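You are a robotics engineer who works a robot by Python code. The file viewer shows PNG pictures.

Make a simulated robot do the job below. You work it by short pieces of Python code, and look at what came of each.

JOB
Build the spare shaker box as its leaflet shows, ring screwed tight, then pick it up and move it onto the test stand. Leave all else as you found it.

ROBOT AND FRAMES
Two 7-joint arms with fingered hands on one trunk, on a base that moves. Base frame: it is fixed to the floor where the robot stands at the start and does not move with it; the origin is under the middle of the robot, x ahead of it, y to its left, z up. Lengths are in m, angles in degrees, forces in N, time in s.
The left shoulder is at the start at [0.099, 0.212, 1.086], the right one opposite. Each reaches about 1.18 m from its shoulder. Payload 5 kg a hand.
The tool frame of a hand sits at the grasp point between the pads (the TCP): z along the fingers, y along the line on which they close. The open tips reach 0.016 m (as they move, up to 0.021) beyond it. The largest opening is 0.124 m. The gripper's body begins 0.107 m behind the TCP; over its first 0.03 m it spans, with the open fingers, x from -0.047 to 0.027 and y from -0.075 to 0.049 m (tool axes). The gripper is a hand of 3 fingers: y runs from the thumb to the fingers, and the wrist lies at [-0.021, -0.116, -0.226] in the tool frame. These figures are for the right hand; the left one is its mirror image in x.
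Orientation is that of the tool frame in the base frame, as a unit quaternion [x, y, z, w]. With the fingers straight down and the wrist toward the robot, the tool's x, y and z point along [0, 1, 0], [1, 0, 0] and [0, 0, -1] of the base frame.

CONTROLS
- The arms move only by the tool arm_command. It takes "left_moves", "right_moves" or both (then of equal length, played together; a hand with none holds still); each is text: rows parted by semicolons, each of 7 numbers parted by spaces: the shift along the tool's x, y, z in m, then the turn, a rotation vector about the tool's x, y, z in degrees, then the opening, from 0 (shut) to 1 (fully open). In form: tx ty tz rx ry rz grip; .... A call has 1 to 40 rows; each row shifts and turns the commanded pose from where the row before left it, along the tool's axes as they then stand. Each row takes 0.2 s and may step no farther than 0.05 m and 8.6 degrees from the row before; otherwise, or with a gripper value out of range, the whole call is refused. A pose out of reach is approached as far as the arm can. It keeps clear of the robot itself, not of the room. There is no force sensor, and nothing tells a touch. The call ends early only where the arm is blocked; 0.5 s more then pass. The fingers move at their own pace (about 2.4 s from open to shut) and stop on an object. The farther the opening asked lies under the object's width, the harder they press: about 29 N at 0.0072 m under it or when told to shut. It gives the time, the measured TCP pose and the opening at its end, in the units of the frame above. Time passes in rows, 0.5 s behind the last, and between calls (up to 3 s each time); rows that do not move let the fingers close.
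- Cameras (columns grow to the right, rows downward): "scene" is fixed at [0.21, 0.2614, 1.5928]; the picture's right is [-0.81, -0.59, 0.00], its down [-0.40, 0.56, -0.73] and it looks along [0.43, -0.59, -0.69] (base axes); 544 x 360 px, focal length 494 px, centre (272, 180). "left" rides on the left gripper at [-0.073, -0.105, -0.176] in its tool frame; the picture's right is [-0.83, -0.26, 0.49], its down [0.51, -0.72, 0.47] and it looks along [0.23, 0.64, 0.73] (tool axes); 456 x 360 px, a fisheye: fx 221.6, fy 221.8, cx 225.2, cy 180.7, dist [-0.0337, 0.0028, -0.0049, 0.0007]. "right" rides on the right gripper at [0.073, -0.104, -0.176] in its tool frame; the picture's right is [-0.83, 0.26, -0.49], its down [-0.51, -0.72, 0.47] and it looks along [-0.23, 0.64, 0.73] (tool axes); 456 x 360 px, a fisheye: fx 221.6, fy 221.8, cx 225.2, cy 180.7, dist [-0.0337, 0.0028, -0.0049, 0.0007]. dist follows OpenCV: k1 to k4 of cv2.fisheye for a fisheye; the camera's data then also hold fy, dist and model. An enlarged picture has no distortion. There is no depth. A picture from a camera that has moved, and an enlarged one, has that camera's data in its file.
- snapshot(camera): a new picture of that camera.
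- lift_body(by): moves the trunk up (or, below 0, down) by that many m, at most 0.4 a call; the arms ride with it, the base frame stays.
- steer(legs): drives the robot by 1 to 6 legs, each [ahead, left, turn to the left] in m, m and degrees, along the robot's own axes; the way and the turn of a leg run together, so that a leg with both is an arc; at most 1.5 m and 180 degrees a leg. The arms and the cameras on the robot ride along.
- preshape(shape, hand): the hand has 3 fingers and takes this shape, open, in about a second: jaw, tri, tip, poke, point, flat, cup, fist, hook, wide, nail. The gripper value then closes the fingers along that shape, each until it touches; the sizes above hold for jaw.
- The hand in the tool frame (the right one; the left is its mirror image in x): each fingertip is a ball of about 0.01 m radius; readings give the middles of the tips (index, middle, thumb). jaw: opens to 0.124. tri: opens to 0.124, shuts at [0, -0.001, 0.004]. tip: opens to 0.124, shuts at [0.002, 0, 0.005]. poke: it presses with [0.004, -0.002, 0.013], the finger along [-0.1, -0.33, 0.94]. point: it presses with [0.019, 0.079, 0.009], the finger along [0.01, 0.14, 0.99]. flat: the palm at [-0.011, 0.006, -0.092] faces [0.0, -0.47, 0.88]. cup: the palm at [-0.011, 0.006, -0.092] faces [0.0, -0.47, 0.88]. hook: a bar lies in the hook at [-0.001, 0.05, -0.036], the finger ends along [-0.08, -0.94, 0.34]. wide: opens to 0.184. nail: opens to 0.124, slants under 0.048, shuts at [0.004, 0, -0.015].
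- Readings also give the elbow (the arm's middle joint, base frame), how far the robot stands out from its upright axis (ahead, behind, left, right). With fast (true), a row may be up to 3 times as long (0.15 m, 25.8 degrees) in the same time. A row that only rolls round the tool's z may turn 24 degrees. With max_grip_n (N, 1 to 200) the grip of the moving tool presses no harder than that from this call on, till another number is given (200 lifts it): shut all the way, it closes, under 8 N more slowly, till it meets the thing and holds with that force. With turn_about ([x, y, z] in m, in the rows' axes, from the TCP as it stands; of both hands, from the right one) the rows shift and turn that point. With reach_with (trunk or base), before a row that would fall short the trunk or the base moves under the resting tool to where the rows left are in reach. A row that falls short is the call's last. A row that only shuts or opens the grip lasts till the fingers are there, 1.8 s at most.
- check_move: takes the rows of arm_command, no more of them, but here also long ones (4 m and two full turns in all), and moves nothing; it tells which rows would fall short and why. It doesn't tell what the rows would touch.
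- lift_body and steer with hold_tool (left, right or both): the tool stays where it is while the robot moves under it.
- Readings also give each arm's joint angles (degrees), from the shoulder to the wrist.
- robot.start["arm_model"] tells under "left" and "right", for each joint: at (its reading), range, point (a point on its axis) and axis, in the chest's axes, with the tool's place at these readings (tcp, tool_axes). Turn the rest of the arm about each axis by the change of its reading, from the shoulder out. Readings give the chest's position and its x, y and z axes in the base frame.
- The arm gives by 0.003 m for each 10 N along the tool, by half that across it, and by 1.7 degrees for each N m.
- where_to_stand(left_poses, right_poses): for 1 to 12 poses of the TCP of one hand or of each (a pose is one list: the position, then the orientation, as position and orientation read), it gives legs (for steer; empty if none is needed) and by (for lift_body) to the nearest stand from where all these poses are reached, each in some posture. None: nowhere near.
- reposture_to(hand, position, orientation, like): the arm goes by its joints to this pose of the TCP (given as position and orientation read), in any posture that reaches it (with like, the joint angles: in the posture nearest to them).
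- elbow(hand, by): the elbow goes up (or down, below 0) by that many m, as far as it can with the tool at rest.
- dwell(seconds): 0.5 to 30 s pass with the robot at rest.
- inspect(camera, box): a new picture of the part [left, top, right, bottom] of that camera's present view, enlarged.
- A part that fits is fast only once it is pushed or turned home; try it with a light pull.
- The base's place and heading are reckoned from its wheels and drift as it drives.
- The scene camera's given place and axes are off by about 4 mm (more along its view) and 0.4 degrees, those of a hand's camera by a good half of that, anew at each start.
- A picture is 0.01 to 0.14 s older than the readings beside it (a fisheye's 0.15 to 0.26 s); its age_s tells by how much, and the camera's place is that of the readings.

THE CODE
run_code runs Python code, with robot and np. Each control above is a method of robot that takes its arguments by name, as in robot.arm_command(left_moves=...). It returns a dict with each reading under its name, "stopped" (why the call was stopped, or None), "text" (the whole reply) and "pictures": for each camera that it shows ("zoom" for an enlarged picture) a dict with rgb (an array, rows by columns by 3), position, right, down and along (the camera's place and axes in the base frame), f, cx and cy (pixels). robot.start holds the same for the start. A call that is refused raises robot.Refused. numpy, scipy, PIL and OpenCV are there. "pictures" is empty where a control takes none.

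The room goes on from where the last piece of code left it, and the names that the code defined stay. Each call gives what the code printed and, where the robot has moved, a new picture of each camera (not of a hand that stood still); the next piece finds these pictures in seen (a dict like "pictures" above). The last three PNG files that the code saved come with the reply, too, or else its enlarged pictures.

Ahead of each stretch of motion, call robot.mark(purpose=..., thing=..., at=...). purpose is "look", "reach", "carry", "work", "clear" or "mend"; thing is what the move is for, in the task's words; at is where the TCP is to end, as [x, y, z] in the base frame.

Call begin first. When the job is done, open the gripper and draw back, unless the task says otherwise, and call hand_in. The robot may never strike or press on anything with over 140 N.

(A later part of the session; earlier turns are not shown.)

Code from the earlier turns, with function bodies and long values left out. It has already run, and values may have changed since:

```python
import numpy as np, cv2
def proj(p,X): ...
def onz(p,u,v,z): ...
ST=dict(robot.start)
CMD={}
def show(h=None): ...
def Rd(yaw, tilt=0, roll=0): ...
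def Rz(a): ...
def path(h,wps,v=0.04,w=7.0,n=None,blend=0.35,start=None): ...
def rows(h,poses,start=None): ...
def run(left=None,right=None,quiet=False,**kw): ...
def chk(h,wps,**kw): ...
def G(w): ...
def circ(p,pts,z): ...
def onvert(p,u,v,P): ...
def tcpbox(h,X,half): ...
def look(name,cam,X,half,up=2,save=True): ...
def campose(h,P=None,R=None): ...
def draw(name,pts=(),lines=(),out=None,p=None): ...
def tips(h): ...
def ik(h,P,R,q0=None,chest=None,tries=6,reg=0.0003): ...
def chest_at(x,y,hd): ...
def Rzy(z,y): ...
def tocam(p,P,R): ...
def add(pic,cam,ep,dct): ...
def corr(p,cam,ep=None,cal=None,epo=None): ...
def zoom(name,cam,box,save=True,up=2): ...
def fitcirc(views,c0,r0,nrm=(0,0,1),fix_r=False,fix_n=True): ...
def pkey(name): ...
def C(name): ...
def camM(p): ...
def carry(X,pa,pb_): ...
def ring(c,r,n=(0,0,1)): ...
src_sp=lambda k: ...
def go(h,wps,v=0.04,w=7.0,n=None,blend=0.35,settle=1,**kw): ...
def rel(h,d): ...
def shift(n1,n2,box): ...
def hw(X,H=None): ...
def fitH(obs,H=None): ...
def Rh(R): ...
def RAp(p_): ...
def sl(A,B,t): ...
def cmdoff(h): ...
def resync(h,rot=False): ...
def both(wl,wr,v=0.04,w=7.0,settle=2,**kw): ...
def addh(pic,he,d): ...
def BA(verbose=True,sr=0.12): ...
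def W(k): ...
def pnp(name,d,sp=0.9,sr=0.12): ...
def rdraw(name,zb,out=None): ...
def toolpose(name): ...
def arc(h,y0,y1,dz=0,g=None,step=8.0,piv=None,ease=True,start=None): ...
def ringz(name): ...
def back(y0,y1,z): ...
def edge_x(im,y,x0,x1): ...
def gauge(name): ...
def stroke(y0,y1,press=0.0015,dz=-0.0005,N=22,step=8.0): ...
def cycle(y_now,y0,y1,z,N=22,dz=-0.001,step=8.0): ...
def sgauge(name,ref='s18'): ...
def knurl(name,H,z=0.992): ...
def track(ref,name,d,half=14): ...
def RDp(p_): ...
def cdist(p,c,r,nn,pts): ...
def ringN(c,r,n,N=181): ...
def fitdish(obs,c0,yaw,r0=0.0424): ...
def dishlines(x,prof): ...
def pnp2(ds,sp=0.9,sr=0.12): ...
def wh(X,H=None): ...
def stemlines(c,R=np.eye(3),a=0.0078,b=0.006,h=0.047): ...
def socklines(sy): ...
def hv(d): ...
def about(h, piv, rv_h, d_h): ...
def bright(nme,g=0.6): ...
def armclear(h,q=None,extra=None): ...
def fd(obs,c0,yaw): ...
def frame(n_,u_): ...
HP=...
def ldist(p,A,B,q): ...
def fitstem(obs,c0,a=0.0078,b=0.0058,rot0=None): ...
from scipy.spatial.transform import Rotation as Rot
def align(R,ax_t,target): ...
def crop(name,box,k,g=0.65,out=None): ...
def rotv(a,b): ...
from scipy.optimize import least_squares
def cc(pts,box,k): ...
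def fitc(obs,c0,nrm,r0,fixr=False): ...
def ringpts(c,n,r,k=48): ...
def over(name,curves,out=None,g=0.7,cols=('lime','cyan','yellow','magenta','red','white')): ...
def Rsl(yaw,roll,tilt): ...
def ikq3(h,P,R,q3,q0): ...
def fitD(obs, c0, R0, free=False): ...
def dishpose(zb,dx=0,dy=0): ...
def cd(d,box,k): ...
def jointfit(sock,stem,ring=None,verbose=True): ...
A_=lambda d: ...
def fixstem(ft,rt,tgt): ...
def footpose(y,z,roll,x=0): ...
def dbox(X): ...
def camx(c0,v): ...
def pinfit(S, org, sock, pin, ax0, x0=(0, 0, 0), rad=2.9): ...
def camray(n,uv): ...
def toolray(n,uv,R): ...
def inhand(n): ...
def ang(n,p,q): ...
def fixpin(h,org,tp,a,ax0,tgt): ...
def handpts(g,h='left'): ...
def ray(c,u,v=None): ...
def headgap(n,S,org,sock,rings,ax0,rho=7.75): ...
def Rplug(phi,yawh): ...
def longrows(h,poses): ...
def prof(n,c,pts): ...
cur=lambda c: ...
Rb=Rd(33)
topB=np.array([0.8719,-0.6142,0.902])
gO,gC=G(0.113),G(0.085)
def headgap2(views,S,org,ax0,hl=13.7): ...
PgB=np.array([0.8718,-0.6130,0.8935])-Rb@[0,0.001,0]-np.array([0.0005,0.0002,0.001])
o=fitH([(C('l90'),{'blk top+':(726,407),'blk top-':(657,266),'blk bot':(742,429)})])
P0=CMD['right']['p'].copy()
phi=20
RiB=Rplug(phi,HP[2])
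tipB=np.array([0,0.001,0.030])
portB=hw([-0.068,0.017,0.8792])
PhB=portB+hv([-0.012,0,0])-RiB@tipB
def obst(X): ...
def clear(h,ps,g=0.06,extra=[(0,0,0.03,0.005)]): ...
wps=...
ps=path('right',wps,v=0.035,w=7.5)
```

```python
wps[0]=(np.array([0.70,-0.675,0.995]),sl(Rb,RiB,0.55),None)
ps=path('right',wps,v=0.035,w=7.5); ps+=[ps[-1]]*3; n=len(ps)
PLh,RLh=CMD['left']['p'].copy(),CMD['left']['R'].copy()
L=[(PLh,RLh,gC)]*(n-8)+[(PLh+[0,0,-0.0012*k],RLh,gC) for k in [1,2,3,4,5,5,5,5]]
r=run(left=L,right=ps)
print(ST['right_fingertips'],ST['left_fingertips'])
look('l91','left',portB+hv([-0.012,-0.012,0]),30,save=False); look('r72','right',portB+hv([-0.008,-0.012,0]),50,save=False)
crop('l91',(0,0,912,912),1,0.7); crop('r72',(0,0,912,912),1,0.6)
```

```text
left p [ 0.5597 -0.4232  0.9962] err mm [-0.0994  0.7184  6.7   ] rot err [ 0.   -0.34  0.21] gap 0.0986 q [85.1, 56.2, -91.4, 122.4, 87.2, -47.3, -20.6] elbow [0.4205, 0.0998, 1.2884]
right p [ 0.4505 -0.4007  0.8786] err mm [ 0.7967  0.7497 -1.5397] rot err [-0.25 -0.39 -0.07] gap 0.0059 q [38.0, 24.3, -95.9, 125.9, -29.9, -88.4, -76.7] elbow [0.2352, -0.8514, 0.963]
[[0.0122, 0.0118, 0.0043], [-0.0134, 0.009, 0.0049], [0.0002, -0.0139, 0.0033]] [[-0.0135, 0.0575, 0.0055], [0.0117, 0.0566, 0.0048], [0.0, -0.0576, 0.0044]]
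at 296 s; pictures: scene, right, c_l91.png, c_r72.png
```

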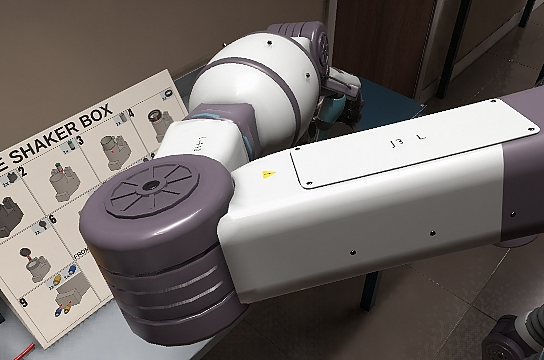

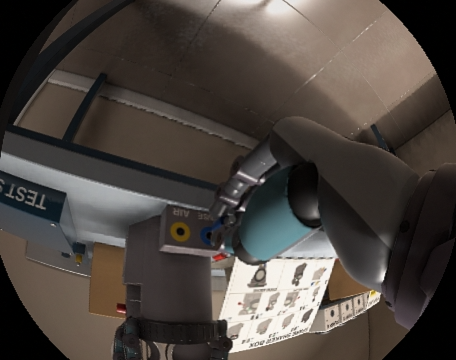

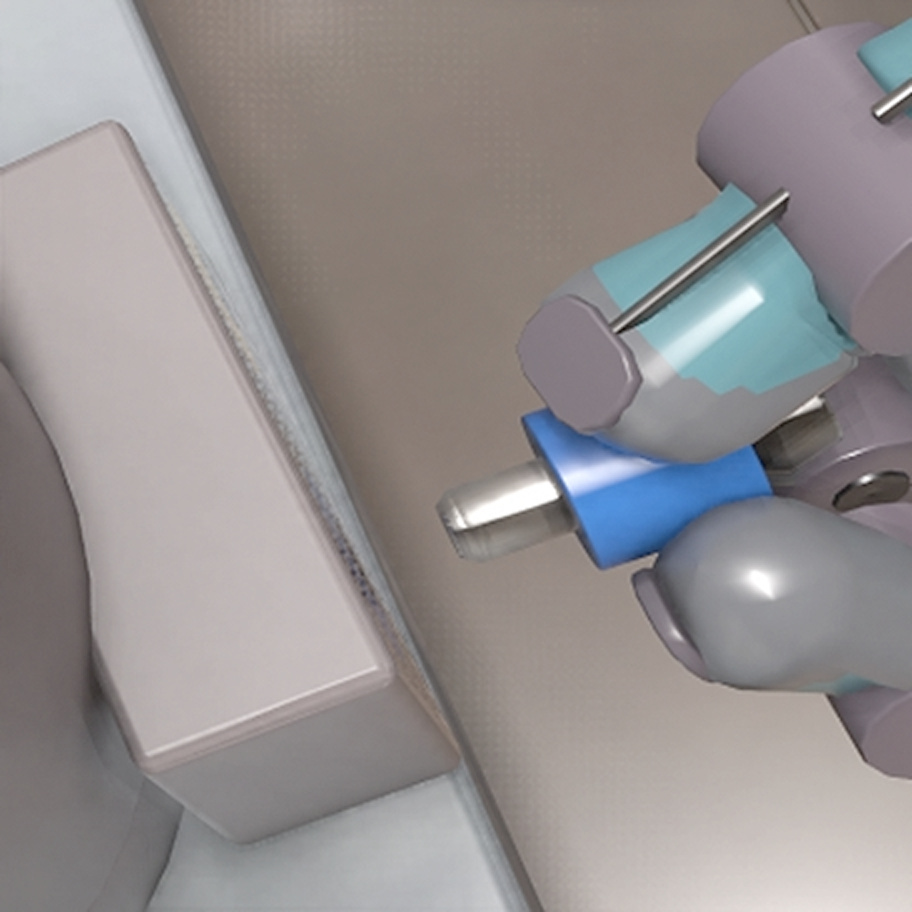

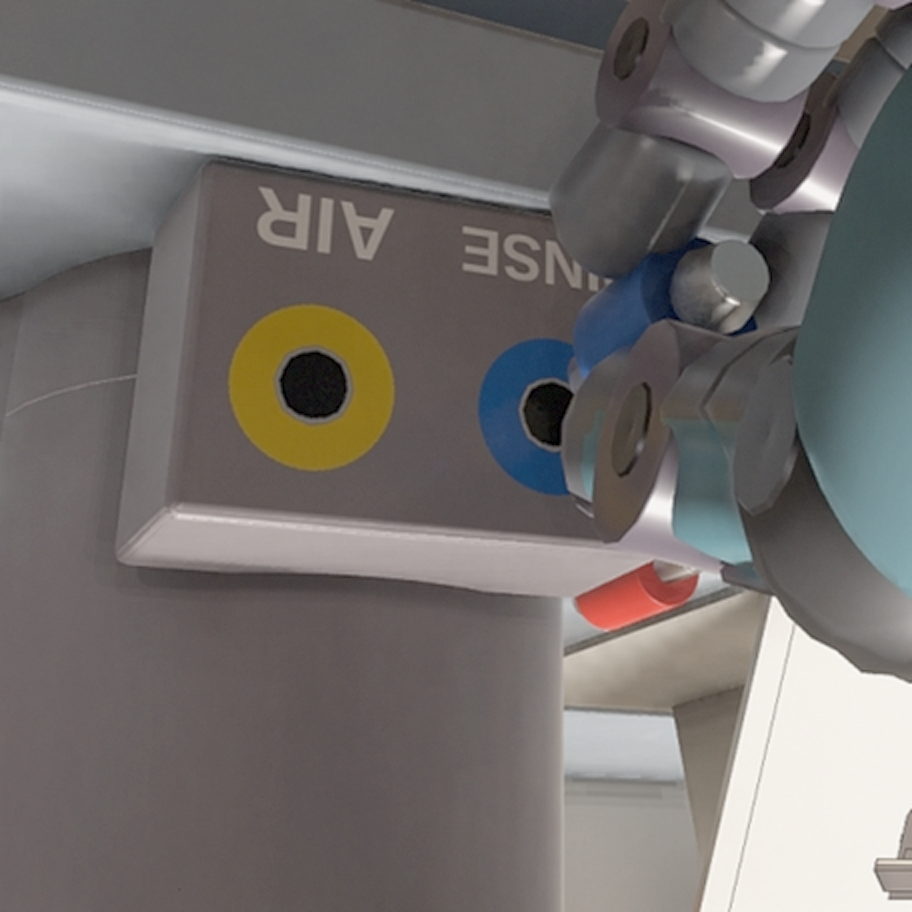

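```python
look('r73','right',portB+hv([-0.022,-0.004,0]),24,save=False); crop('r73',(0,0,912,912),1,0.5)
```

```text
at 296 s; pictures: c_r73.png
```

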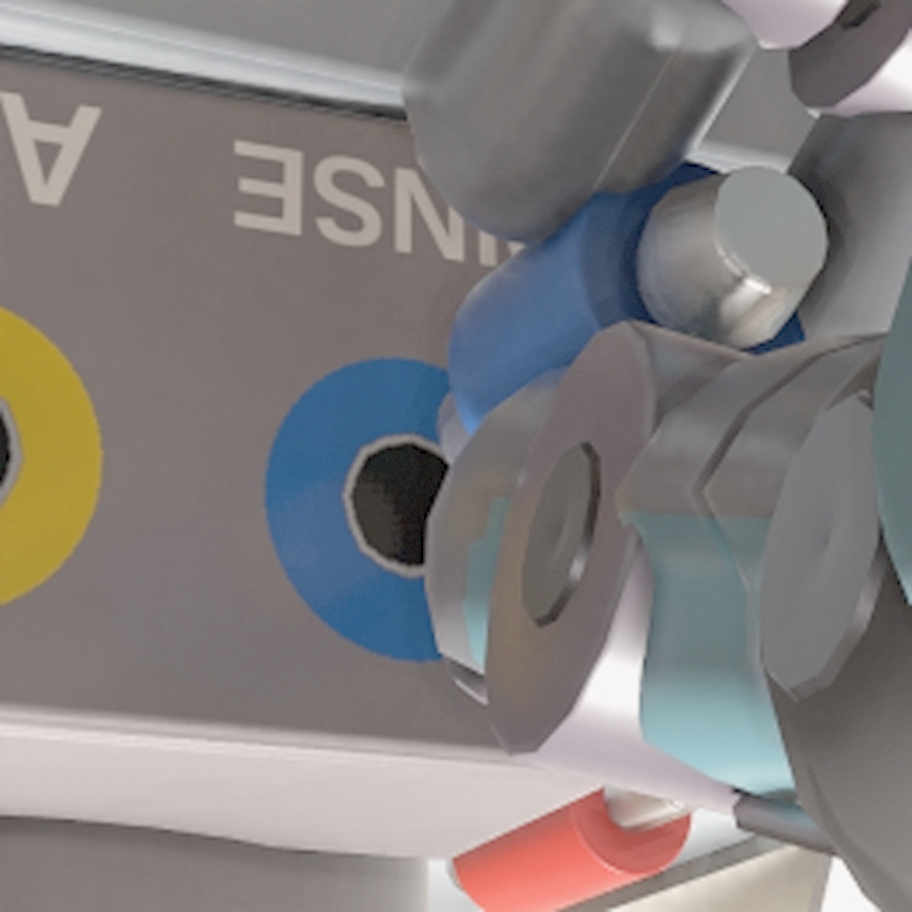

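```python
def conv(a,b,uv):
    if isinstance(uv,list): return [conv(a,b,p_) for p_ in uv]
    c=C(a); return tuple(proj(C(b),C(b)['position']+ray(c,uv)))
PDIM=np.array([32.5,16.7,-28.2,23.5,17.0, 12.5,18.0,9.5,3.65,8.3]); PSD=np.array([0.5,0.5,0.5,1,0.2, 2,2,2,0.3,0.3])
def plugfit(sock,plug,port,x0=(-10,0,0),dims=None,sd=None):
    global LASTDIM
    dims=PDIM if dims is None else dims; sd=PSD if sd is None else sd
    names=list(sock); cams0={n:C(n) for n in names}
    toW=lambda v: hw(np.array([-0.068,0,0.8792])+np.array(v)/1000)
    def f(x):
        D=dims+x[5:15]; w,t,b,dp,py,Ls,Lb,Ln,rs,rb=D; out=list(x[5:15]/sd*0.12)
        S={'top+':(0.5,w,t),'top-':(0.5,-w,t),'bot+':(0.5,w,b),'bot-':(0.5,-w,b),'back+':(dp,w,t),'back-':(dp,-w,t),'bb+':(dp,w,b),'bb-':(dp,-w,b),'blue':(0,py,0),'yel':(0,-py,0)}
        a=np.array([1,np.radians(x[3]),np.radians(x[4])]); a/=np.linalg.norm(a); Aw=hv(a); O=toW(x[:3]+[0,port*py,0])
        K={'tip':(0,rs-1),'tipc':(1.5,rs),'front':(Ls,rb),'rear':(Ls+Lb,rb),'nip':(Ls+Lb+Ln,3.3)}
        for i,n in enumerate(names):
            v=x[15+6*i:21+6*i]; c=camx(cams0[n],v); out+=list(v[:3]/3*0.12)+list(v[3:]/0.8*0.12)
            sc=np.linalg.norm(c['position']-O)/c['f']*1000
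            for k,uv in sock[n].items(): out+=list((proj(c,toW(S[k]))-np.array(uv))*sc*(1 if k in('blue','yel') else 0.6))
            for k,uv in plug[n].items():
                if k[0]=='sil':
                    for p_ in uv:
                        m=np.cross(ray(c,p_),Aw); m/=np.linalg.norm(m); out.append(abs((c['position']-O)@m)*1000-(rs if k[1]=='s' else rb))
                elif k[0]=='c': out+=list((proj(c,O-Aw*K[k[1]][0]/1000)-np.array(uv))*sc*0.7)
                elif k[0]=='ring':
                    cc_=O-Aw*K[k[1]][0]/1000
                    for p_ in uv:
                        d=ray(c,p_); t_=((cc_-c['position'])@Aw)/(d@Aw); out.append((np.linalg.norm(c['position']+d*t_-cc_)*1000-K[k[1]][1])*0.7)
        return np.array(out)
    s=least_squares(f,np.r_[x0,np.zeros(12+6*len(names))]+1e-3); x=s.x; LASTDIM=dims+x[5:15]
    cov=np.linalg.inv(s.jac.T@s.jac)*0.015
    print('tip',np.round(x[:3],2),'ang',np.round(x[3:5],2),'sd',np.round(np.sqrt(np.diag(cov))[:5],2),'dims',np.round(LASTDIM,2),'rms',np.round(np.sqrt(np.mean(s.fun**2)),3),'max',np.round(abs(s.fun).max(),2)); print('cams',np.round(x[15:],2))
    a=np.array([1,np.radians(x[3]),np.radians(x[4])]); return x[:3],a/np.linalg.norm(a)
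cv_=lambda uv: conv('r73','r72',uv)
sock={'l91':{'top+':(385,672),'top-':(113,123),'back+':(146,768),'bot+':(459,766),'bb+':(242,843),'blue':(352,562)},
      'r72':{'top-':(176,511),'bot-':(209,161),'back-':(119,558),'yel':(313,385),'blue':cv_((412,507))}}
plug={'l91':{('sil','s'):[(462,486),(540,461),(486,559),(574,532)],('c','tip'):(447,530),('c','front'):(563,492),('sil','b'):[(525,414),(548,409),(606,568),(655,554)]},
      'r72':{('c','nip'):cv_((771,228)),('ring','rear'):cv_([(581,265),(590,215),(597,320),(690,161),(804,335)]),('ring','front'):cv_([(449,360),(458,315),(455,400),(470,432)]),('sil','b'):cv_([(480,283),(530,245)]),('ring','tipc'):cv_([(439,420),(445,398),(443,445)])}}
# rear edge of the body in the left view: a point on it along the axis
plug['l91'][('c','rear')]=(742,432)
tp,a=plugfit(sock,plug,+1)
```

```text
tip [-10.52   0.1   -1.42] ang [-1.49  2.27] sd [0.16 0.11 0.19 0.29 0.53] dims [ 32.82  16.94 -28.7   26.03  16.98  12.11  17.99   8.67   3.72   8.22] rms 0.125 max 0.3
cams [-0.18  1.31 -5.97 -0.33 -0.26 -0.44  2.38  2.53 -0.18  0.09 -0.01 -0.79]
at 296 s; pictures: none, as the robot has not moved
```

```python
PD2=LASTDIM.copy(); SD2=np.array([0.2,0.2,0.3,0.5,0.1,0.3,0.3,0.3,0.1,0.1])
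orgB=[-0.068,0.017,0.8792]
Pn,Rn=fixpin('right',orgB,tp,a,[1,0,0],[-2.5,0,0])
r=go('right',[(Pn,Rn,None)],v=0.003,w=2,settle=3)
look('l92','left',portB+hv([-0.012,-0.012,0]),30,save=False); look('r74','right',portB+hv([-0.012,-0.014,-0.003]),40,save=False)
crop('l92',(0,0,912,912),1,0.7); crop('r74',(0,0,912,912),1,0.5)
```

```text
right p [ 0.4583 -0.4026  0.8817] err mm [ 0.507   0.239  -1.1031] rot err [-0.31 -0.33 -0.22] gap 0.0059 q [39.1, 25.1, -94.6, 127.0, -25.6, -87.2, -78.0] elbow [0.2408, -0.8551, 0.9723]
at 298 s; pictures: scene, right, c_l92.png, c_r74.png
```

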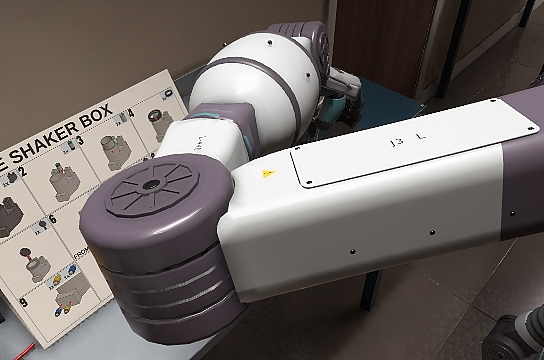

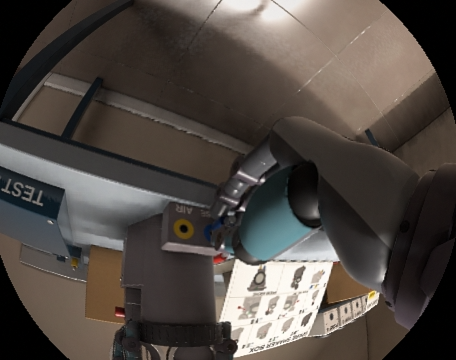

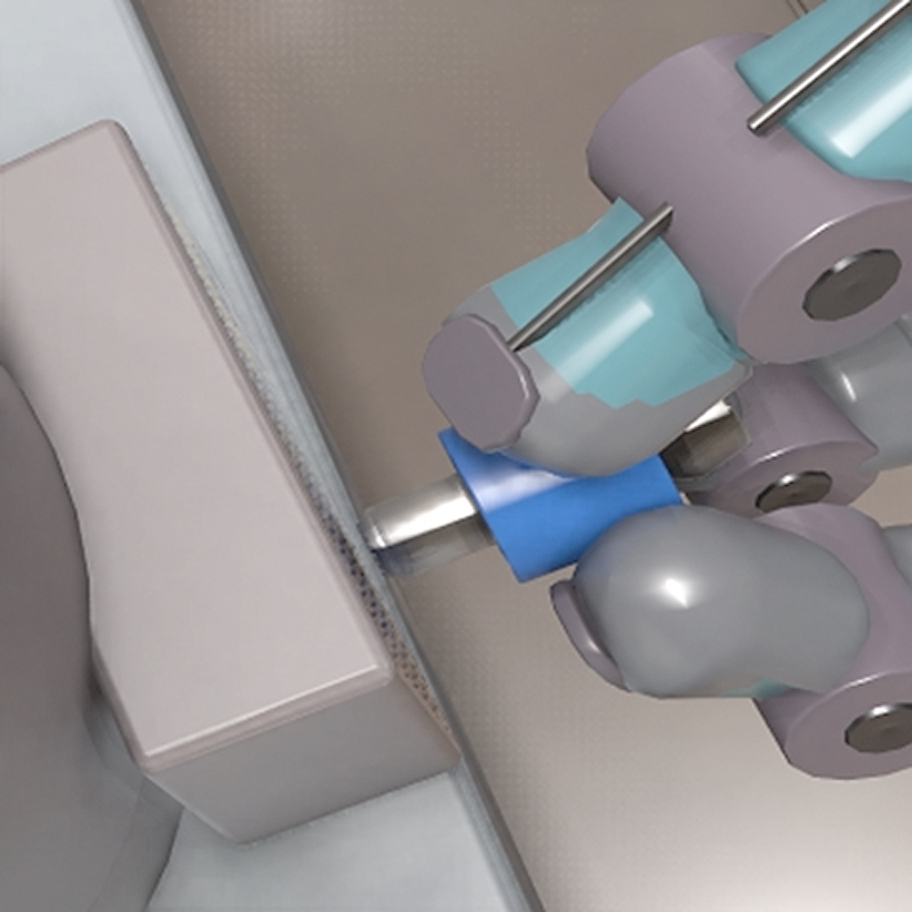

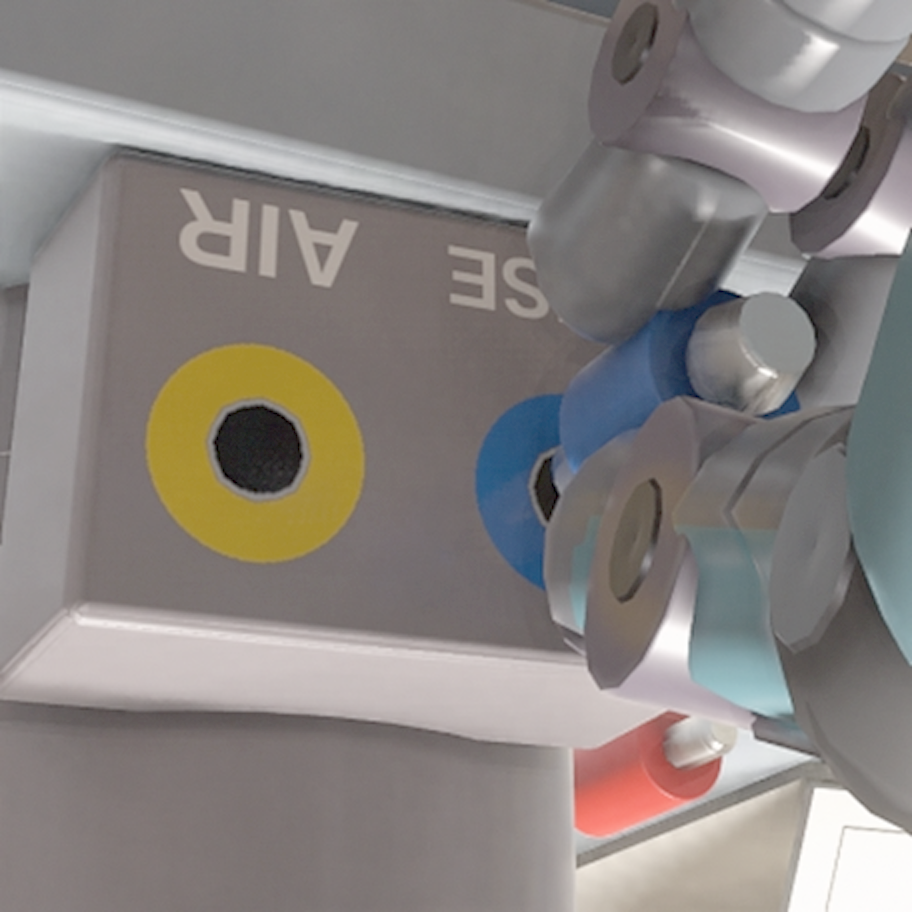

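```python
sock={'l92':sock['l91'],'r74':{'top-':(78,610),'bot-':(115,155),'yel':(257,451),'blue':(575,497)}}
plug={'l92':{('sil','s'):[(378,507),(458,476),(408,577),(495,543)],('c','tip'):(368,551),('c','front'):(481,506),('sil','b'):[(441,433),(452,429),(524,580),(575,563)],('c','rear'):(651,436)},
      'r74':{('c','nip'):(777,335),('ring','rear'):[(648,362),(654,325),(660,400),(722,291),(800,405)],('ring','front'):[(559,428),(566,393),(563,455),(575,475)],('sil','b'):[(580,372),(610,349)],('ring','tipc'):[(552,468),(556,452),(555,485)]}}
tp,a=plugfit(sock,plug,+1,x0=(-2.5,0,0),dims=PD2,sd=SD2)
```

```text
tip [-2.32 -0.72 -0.97] ang [ 0.62 -0.76] sd [0.14 0.1  0.18 0.31 0.6 ] dims [ 32.86  16.82 -28.8   26.16  17.02  12.34  18.16   8.89   3.7    8.19] rms 0.101 max 0.33
cams [ 0.17  2.12 -4.86 -0.46 -0.17 -0.39  2.32  2.46  0.98  0.14  0.16 -0.7 ]
at 298 s; pictures: none, as the robot has not moved
```

```python
P,R=CMD['right']['p']+hv([0,0.0007,0.001]),CMD['right']['R'].copy()
robot.mark(purpose='work',thing='blue plug',at=(P+hv([0.0145,0,0])).tolist())
r=run(right=[(P+hv([d,0,0]),R,0.0) for d in [0,0.0015,0.003,0.005,0.007,0.009,0.009]])
show('left'); print(ST['right_fingertips'])
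look('l93','left',portB+hv([-0.012,-0.012,0]),30,save=False); crop('l93',(0,0,912,912),1,0.7)
print(shift('l92','l93',(100,600,330,830)))
```

```text
right p [ 0.4664 -0.4023  0.8828] err mm [-0.4185  0.3609 -1.0031] rot err [-0.2  -0.22 -0.2 ] gap 0.0065 q [40.1, 25.1, -94.5, 126.6, -24.4, -86.9, -77.7] elbow [0.2503, -0.8584, 0.9756]
left p [ 0.5594 -0.4235  0.9959] err mm [-0.3994  0.4184  6.4   ] rot err [ 0.12 -0.34 -0.13] gap 0.0967 q [85.1, 56.1, -91.4, 122.4, 87.2, -47.4, -20.7] elbow [0.4216, 0.1019, 1.2822]
[[0.013, 0.0119, 0.0046], [-0.0134, 0.009, 0.0049], [0.0002, -0.0139, 0.0033]]
(array([-0.28, -0.42]), 0.999)
at 300 s; pictures: scene, right, c_l93.png
```

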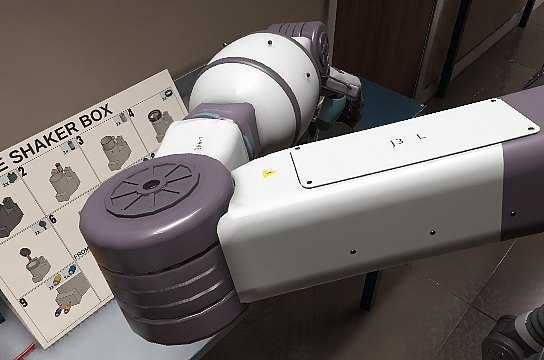

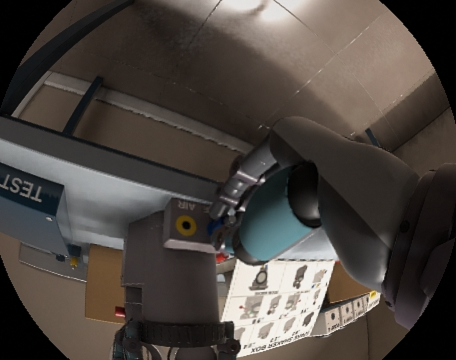

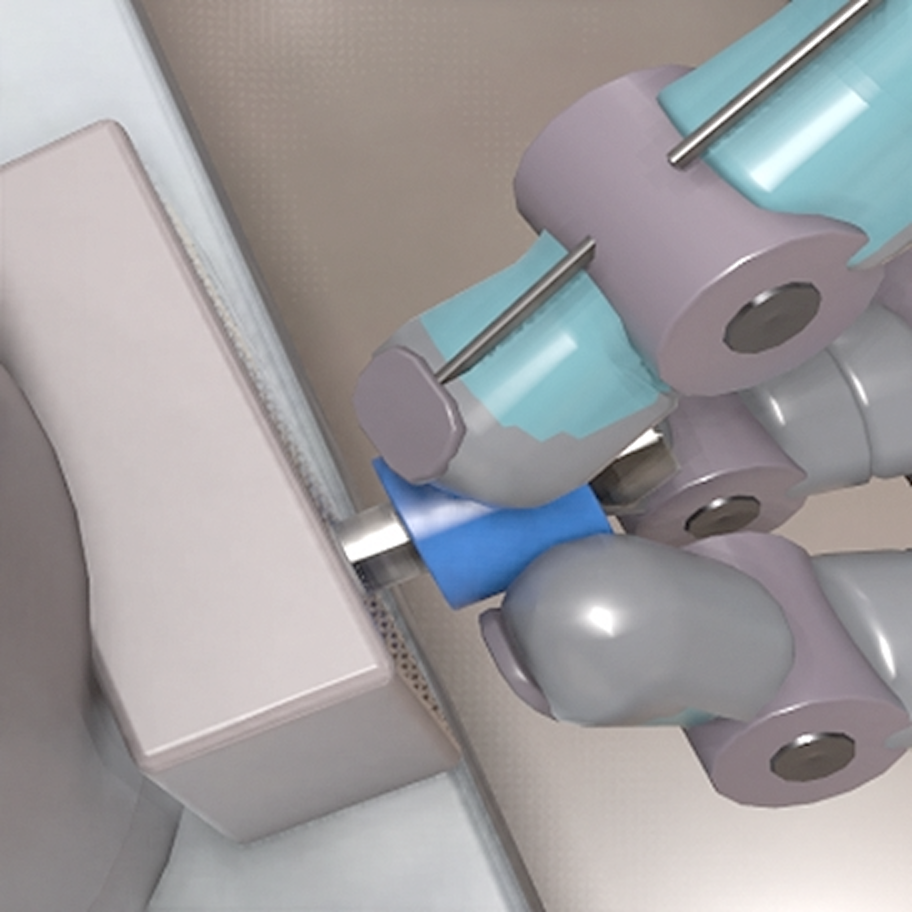

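```python
r=run(right=[(P+hv([d,0,0]),R,0.0) for d in [0.010,0.012,0.014,0.016,0.018,0.020,0.022,0.022,0.022]],max_grip_n=29)
show('left'); print(ST['right_fingertips'],ST['left_fingertips'])
look('l94','left',portB+hv([-0.012,-0.012,0]),30,save=False); crop('l94',(0,0,912,912),1,0.7)
```

```text
right p [ 0.4768 -0.4027  0.8829] err mm [-2.9967  0.7132 -0.9031] rot err [-0.15 -0.07 -0.11] gap 0.0037 q [40.7, 25.1, -93.8, 126.1, -23.3, -86.1, -77.9] elbow [0.256, -0.8577, 0.9764]
left p [ 0.5606 -0.4235  0.9959] err mm [0.8006 0.4184 6.4   ] rot err [ 0.   -0.34  0.1 ] gap 0.0968 q [85.0, 56.1, -91.4, 122.3, 87.2, -47.2, -20.8] elbow [0.4216, 0.1019, 1.2822]
[[0.0106, 0.012, 0.0046], [-0.0125, 0.008, 0.0051], [-0.0017, -0.0134, 0.0029]] [[-0.0122, 0.0565, 0.0058], [0.0128, 0.057, 0.0052], [0.0023, -0.0584, 0.0039]]
at 302 s; pictures: scene, right, c_l94.png
```

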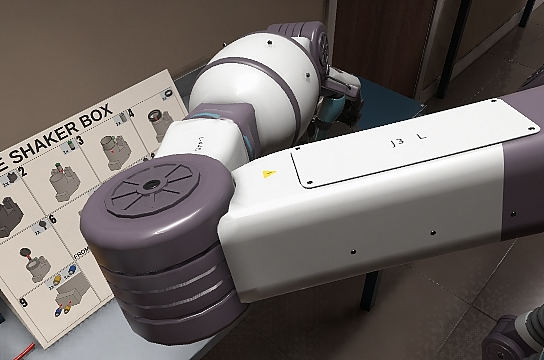

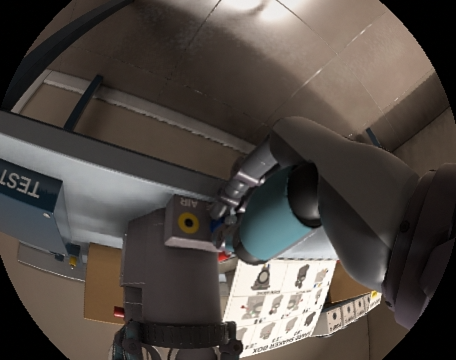

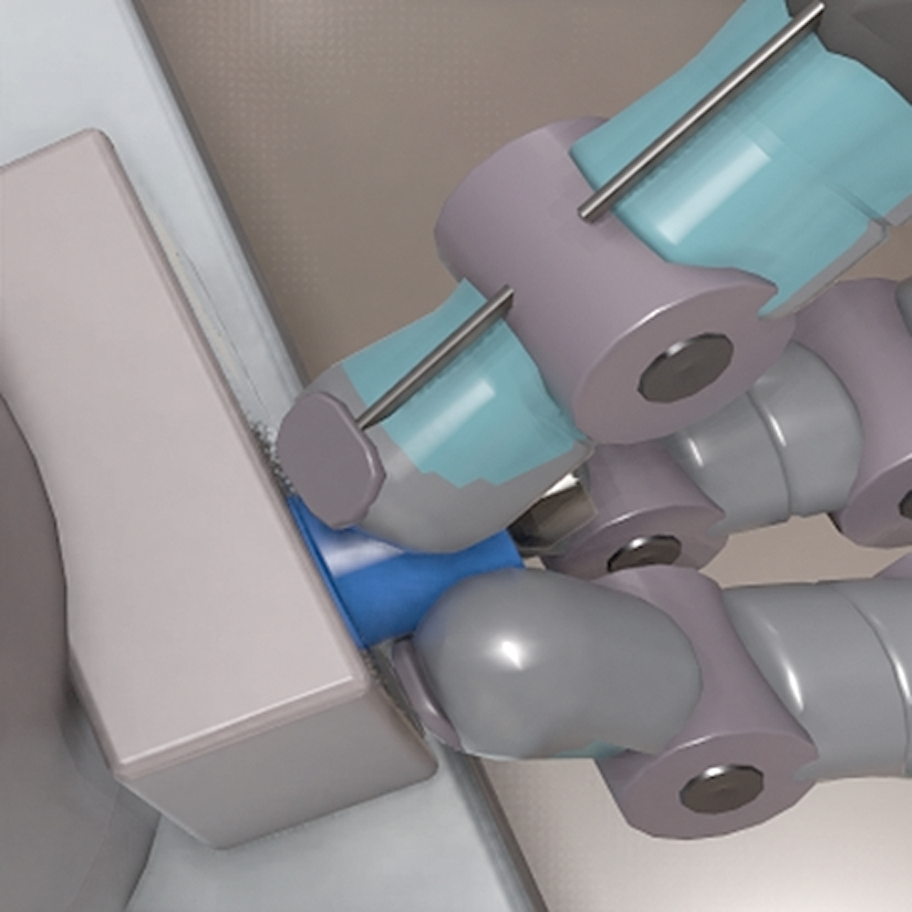

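```python
r=run(right=[(P+hv([d,0,0]),R,0.0) for d in [0.024,0.026,0.027,0.027]])
show('left')
look('l95','left',portB+hv([-0.012,-0.012,0]),30,save=False); crop('l95',(0,0,912,912),1,0.7)
r=run(right=[(P+hv([d,0,0]),R,0.0) for d in [0.024,0.020,0.017,0.0145,0.013,0.013]])
show('left')
look('l96','left',portB+hv([-0.012,-0.012,0]),30,save=False); crop('l96',(0,0,912,912),1,0.7)
```

```text
right p [ 0.4804 -0.4026  0.8826] err mm [-4.3883  1.1025 -1.2031] rot err [-0.07  0.07  0.08] gap 0.0036 q [40.9, 25.1, -93.5, 126.0, -22.7, -85.9, -78.0] elbow [0.2561, -0.8582, 0.9785]
left p [ 0.5624 -0.4229  0.9956] err mm [2.6006 1.0184 6.1   ] rot err [-0.11 -0.57 -0.13] gap 0.0971 q [85.0, 56.1, -91.3, 122.2, 87.3, -47.1, -21.2] elbow [0.4216, 0.1019, 1.2822]
right p [ 0.4729 -0.4045  0.8823] err mm [ 2.0882 -1.6076 -1.5031] rot err [-0.27 -0.27 -0.26] gap 0.0023 q [40.3, 25.2, -94.0, 126.3, -24.0, -86.5, -77.9] elbow [0.2516, -0.8583, 0.9762]
left p [ 0.5595 -0.4235  0.9951] err mm [-0.2994  0.4184  5.6   ] rot err [-0.11 -0.23 -0.25] gap 0.0962 q [85.0, 56.2, -91.4, 122.3, 87.5, -47.2, -21.2] elbow [0.4182, 0.1038, 1.2836]
at 304 s; pictures: scene, right, c_l95.png, c_l96.png
```

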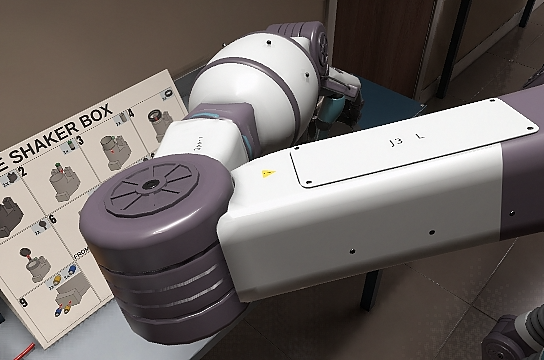

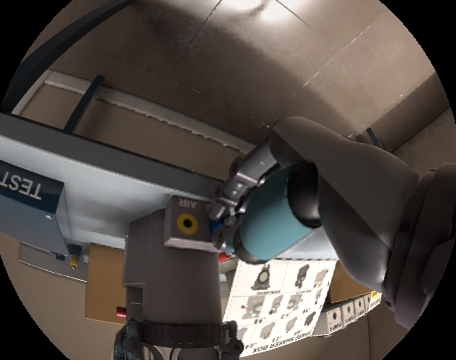

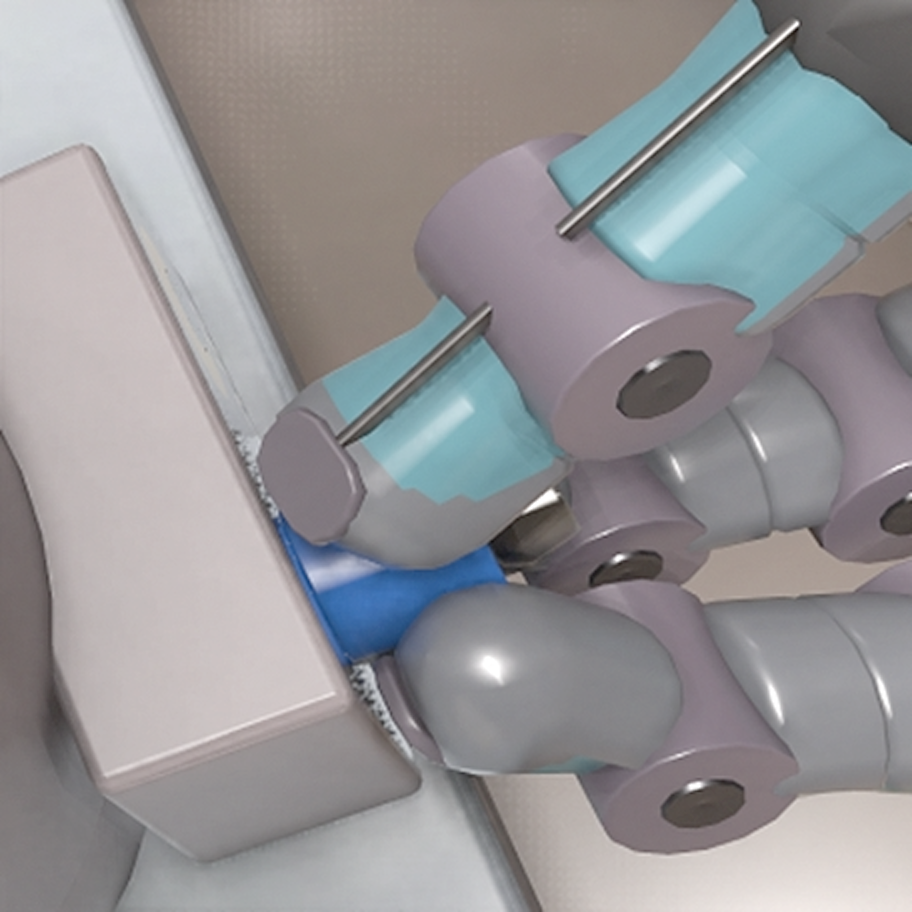

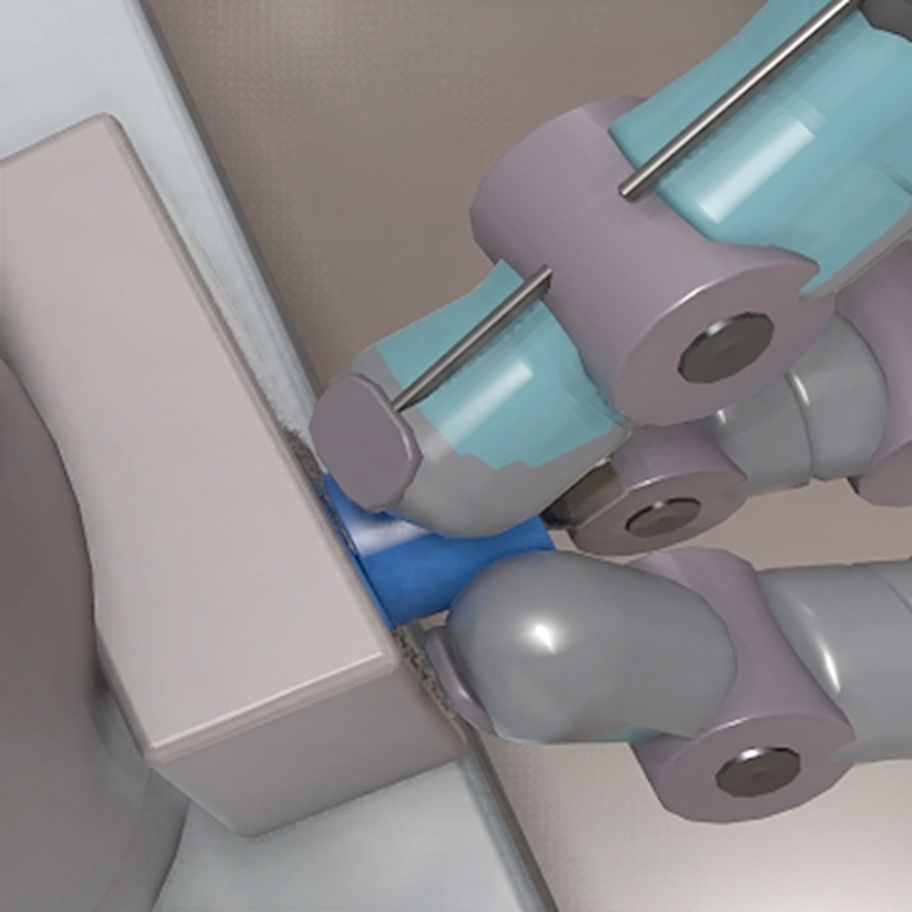

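```python
Pz=P+hv([0.0148,0,0])
robot.mark(purpose='clear',thing='blue plug',at=(Pz+hv([-0.04,0,0])).tolist())
r=run(right=[(Pz,R,0.0),(Pz,R,G(0.019))])
print(ST['right_fingertips'])
Ry=Rot.from_euler('x',3,degrees=True).as_matrix()@Rd(-4); print(np.round(Ry,3))
topY=np.array([0.8222,-0.6075,0.902]); PgY=np.array([0.8222,-0.6075,0.8935])
g19=G(0.019)
wps=[(Pz+hv([-0.038,0,0.002]),R,g19),(np.array([0.447,-0.50,0.925]),R,G(0.026)),(np.array([0.55,-0.605,0.985]),sl(R,Ry,0.05),None),(np.array([0.70,-0.675,0.995]),sl(R,Ry,0.55),None),(np.array([0.805,-0.65,0.965]),Ry,None),(PgY+[-0.001,-0.012,0.035],Ry,None)]
ps=path('right',wps,v=0.035,w=7.5); print(len(ps),clear('right',ps,g=0.21,extra=[(0,0,-0.02,0.001)]))
print([np.round(wh(p_[0]),3) for p_ in ps[:5]])
t_=chk('right',wps,v=0.035,w=7.5)['text']
```

```text
right p [ 0.4734 -0.403   0.8842] err mm [ 0.7913 -0.0035  0.3969] rot err [-0.15 -0.29 -0.15] gap 0.023 q [40.3, 25.1, -93.9, 126.2, -24.0, -86.4, -77.9] elbow [0.2521, -0.8577, 0.9753]
[[0.0113, 0.0189, 0.0029], [-0.012, 0.02, 0.0043], [-0.0003, -0.0209, 0.0032]]
[[ 0.07   0.998  0.   ]
 [ 0.996 -0.07   0.052]
 [ 0.052 -0.004 -0.999]]
33 {'stand': (np.float64(0.032), 7), 'table': (np.float64(0.021), 0), 'box': (np.float64(0.021), 32), 'tube': (np.float64(0.035), 0), 'lfing': (np.float64(0.021), 12), 'pin': (np.float64(0.035), 14)}
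[array([-0.103,  0.016,  0.885]), array([-0.123,  0.009,  0.889]), array([-0.118, -0.023,  0.901]), array([-0.112, -0.055,  0.914]), array([-0.1  , -0.084,  0.927])]
every row is in reach
right fingertips at the last pose, as now bent (base frame): [[0.842, -0.609, 0.927], [0.841, -0.633, 0.925], [0.801, -0.618, 0.928]]
at 306 s; pictures: scene, right
```

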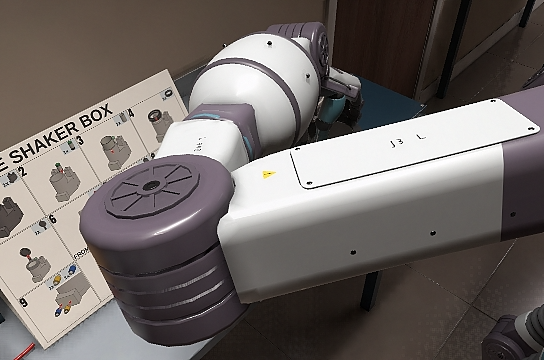

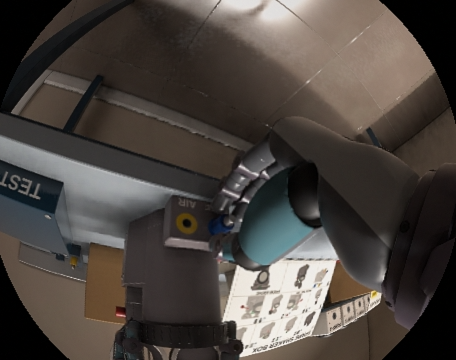

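```python
r=run(right=[(Pz+hv([-d,0,0]),R,g19) for d in [0.008,0.02,0.034]])
look('r75','right',portB+hv([-0.012,-0.014,-0.003]),40,save=False); crop('r75',(0,0,912,912),1,0.6)
robot.mark(purpose='reach',thing='yellow plug',at=PgY.tolist())
wps[0]=(Pz+hv([-0.042,-0.02,0.008]),R,g19)
r=go('right',wps,v=0.035,w=7.5,settle=3,max_grip_n=16)
look('r76','right',topY+[0,0,0.005],60)
look('l97','left',portB+hv([-0.012,-0.012,0]),30,save=False); crop('l97',(0,0,912,912),1,0.7)
```

```text
right p [ 0.4398 -0.4015  0.8829] err mm [ 1.1343 -0.4709 -0.9031] rot err [-0.15 -0.29 -0.15] gap 0.0221 q [37.9, 24.8, -95.9, 128.0, -27.5, -88.8, -77.8] elbow [0.2369, -0.8519, 0.9615]
right p [ 0.8222 -0.619   0.9299] err mm [1.  0.5 1.4] rot err [-0.1  -0.43  0.18] gap 0.0273 q [43.3, 13.9, -26.7, 92.7, 13.9, -81.0, 26.2] elbow [0.3202, -0.7898, 0.9911]
at 314 s; pictures: scene, right, c_r75.png, r76.png, c_l97.png
```

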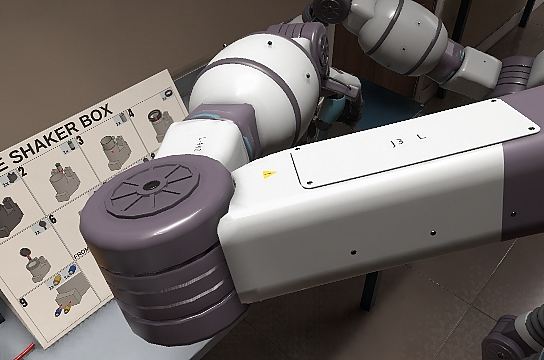

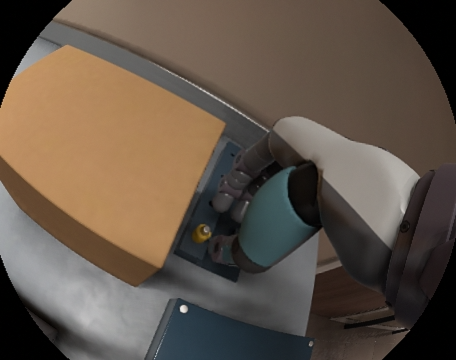

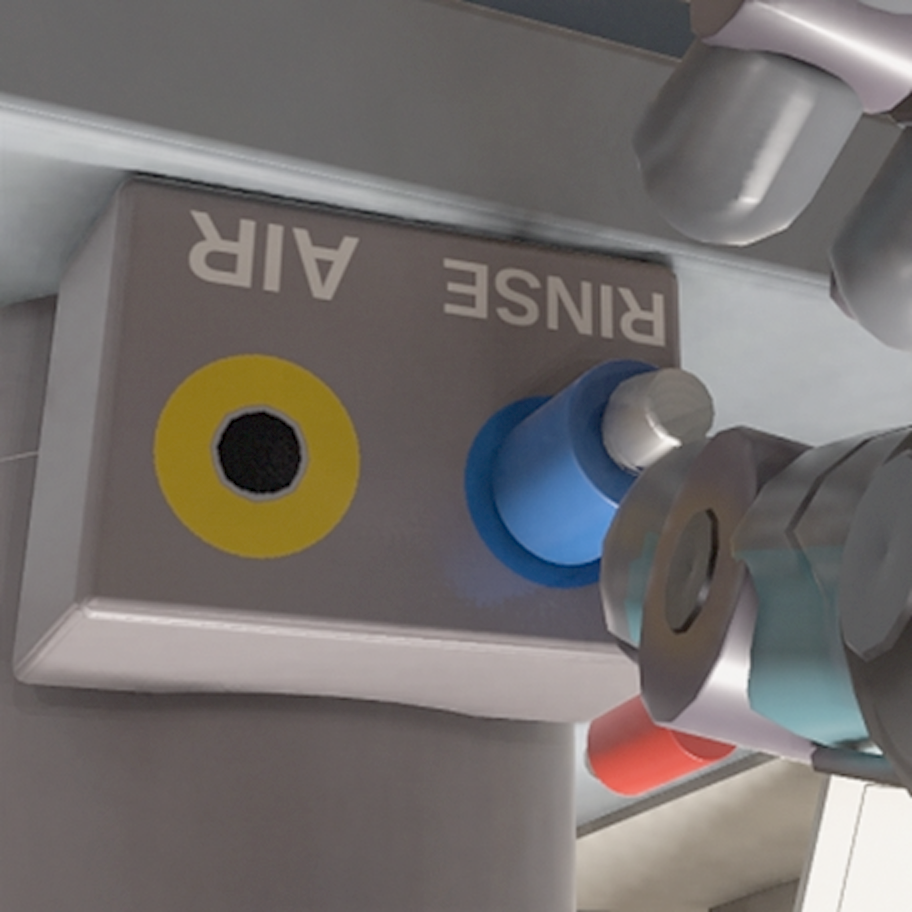

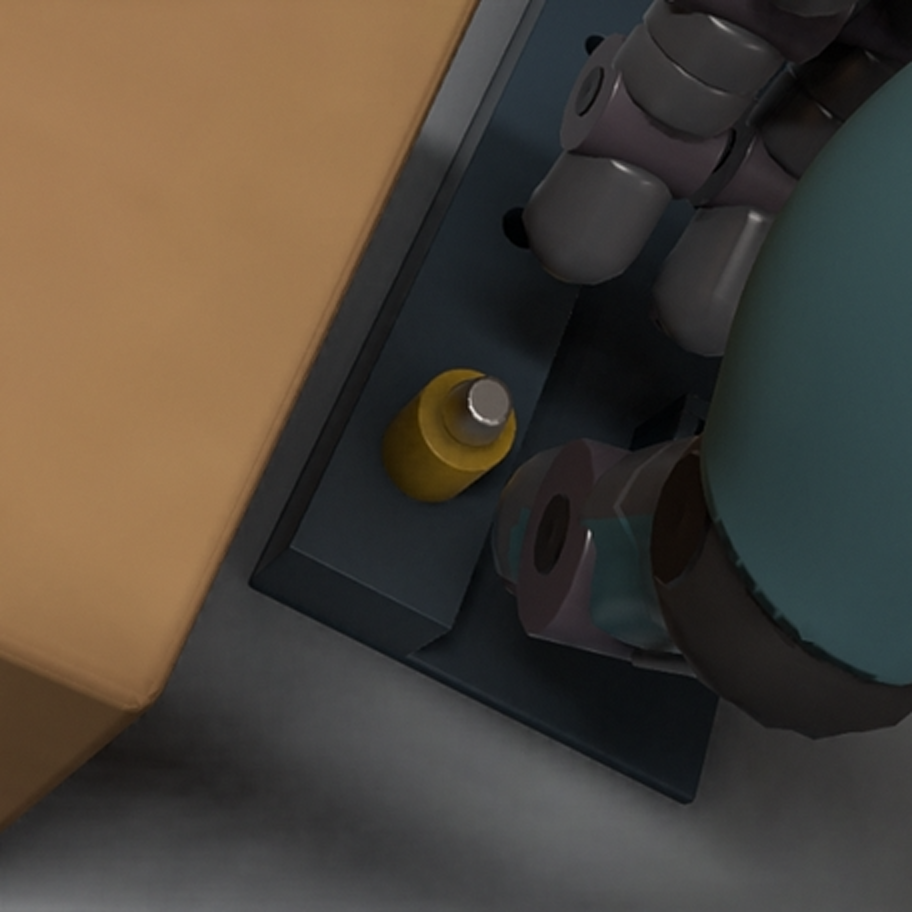

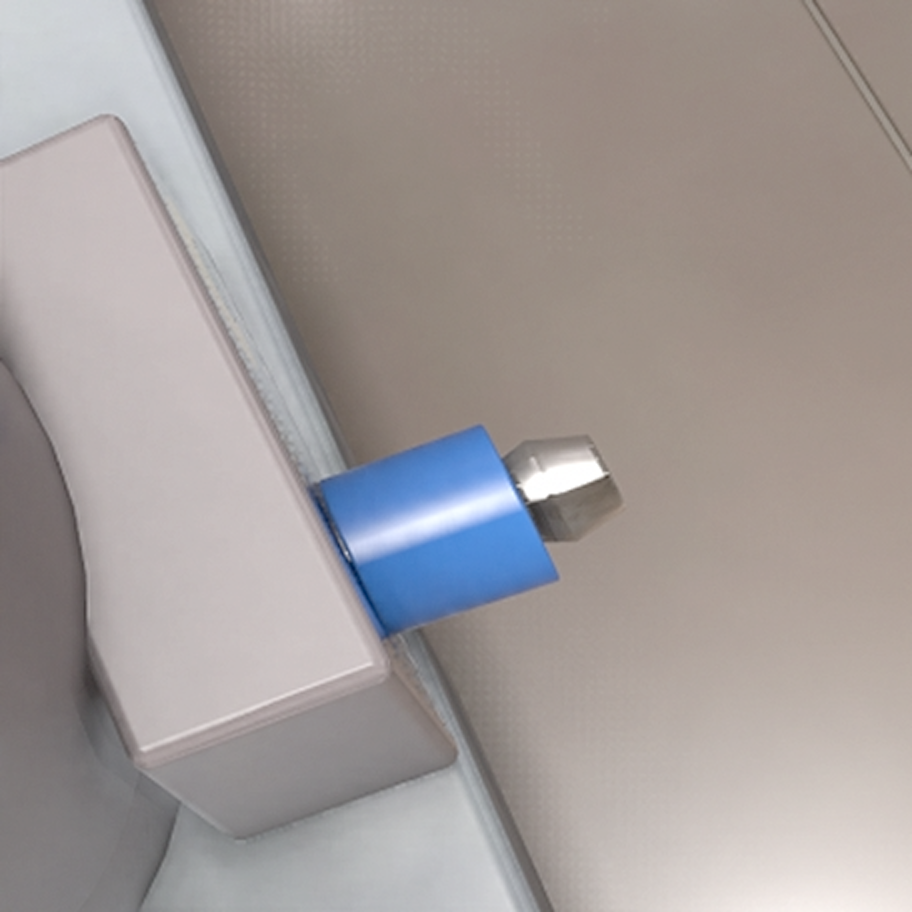

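```python
c=C('r76')
print(onz(c,489,400,0.9025),onz(c,467,420,0.894),circ(c,[(418,415),(430,382),(462,369),(516,428),(500,462),(468,472),(432,450)],0.894))
print([np.round(onz(c,*uv,1.005),4) for uv in [(155,695),(330,330),(475,0)]])
```

```text
[ 0.8246 -0.6091  0.9025] [ 0.8241 -0.6089  0.894 ] (array([ 0.8243, -0.609 ]), np.float64(0.008537856732596119), array([ 0.    ,  0.0001, -0.    , -0.0001,  0.    ,  0.0001, -0.0002]))
[array([ 0.745, -0.563,  1.005]), array([ 0.7734, -0.5654,  1.005 ]), array([ 0.81  , -0.5674,  1.005 ])]
at 314 s; pictures: none, as the robot has not moved
```

```python
PgY=np.array([0.8240,-0.6087,0.8935])-Ry@[0,0.0005,0]-np.array([0.0012,0.0003,0.001])
r=go('right',[(PgY+[0,-0.001,0.02],None,None),(PgY,None,None)],v=0.009,settle=1)
r=run(right=[(PgY,Ry,0.0),(PgY,Ry,0.0)],max_grip_n=16)
print(ST['right_fingertips'])
look('r77','right',topY+[0,0,-0.005],45)
ft_=np.array(ST['right_fingertips'])
ok=ft_[0,1]>0.008 and ft_[1,1]>0.006 and ft_[2,1]<-0.011
print(ok)
if ok:
    robot.mark(purpose='carry',thing='yellow plug',at=hw([-0.105,-0.017,0.879]).tolist())
    P0=CMD['right']['p'].copy()
    r=go('right',[(P0+[0,0,0.008],None,None),(P0+[0,-0.002,0.032],None,None),(P0+[-0.012,-0.035,0.065],None,None)],v=0.011,settle=2)
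    print(ST['right_fingertips'])
    look('r78','right',CMD['right']['p']+[0,0,-0.012],35)
```

```text
right p [ 0.8232 -0.608   0.8948] err mm [0.8988 0.9652 2.2982] rot err [-0.1  -0.43  0.02] gap 0.0273 q [41.8, 13.0, -27.6, 90.2, 12.3, -77.5, 26.7] elbow [0.3083, -0.7812, 0.9828]
right p [ 0.8229 -0.608   0.8943] err mm [0.5988 0.9652 1.7982] rot err [-0.02 -0.51  0.01] gap 0.008 q [41.7, 13.0, -27.6, 90.3, 12.2, -77.4, 26.7] elbow [0.3111, -0.7838, 0.9802]
[[0.0124, 0.0124, 0.0047], [-0.013, 0.0119, 0.0049], [0.0005, -0.0163, 0.0031]]
True
right p [ 0.8096 -0.6446  0.9598] err mm [-0.7012 -0.6348  2.2982] rot err [-0.02 -0.51  0.01] gap 0.0064 q [43.7, 16.4, -25.1, 96.5, 16.4, -84.2, 25.5] elbow [0.3197, -0.8145, 0.9937]
[[0.0114, 0.011, 0.0053], [-0.0113, 0.0094, 0.005], [0.0001, -0.0156, 0.0027]]
at 320 s; pictures: scene, right, r77.png, r78.png
```

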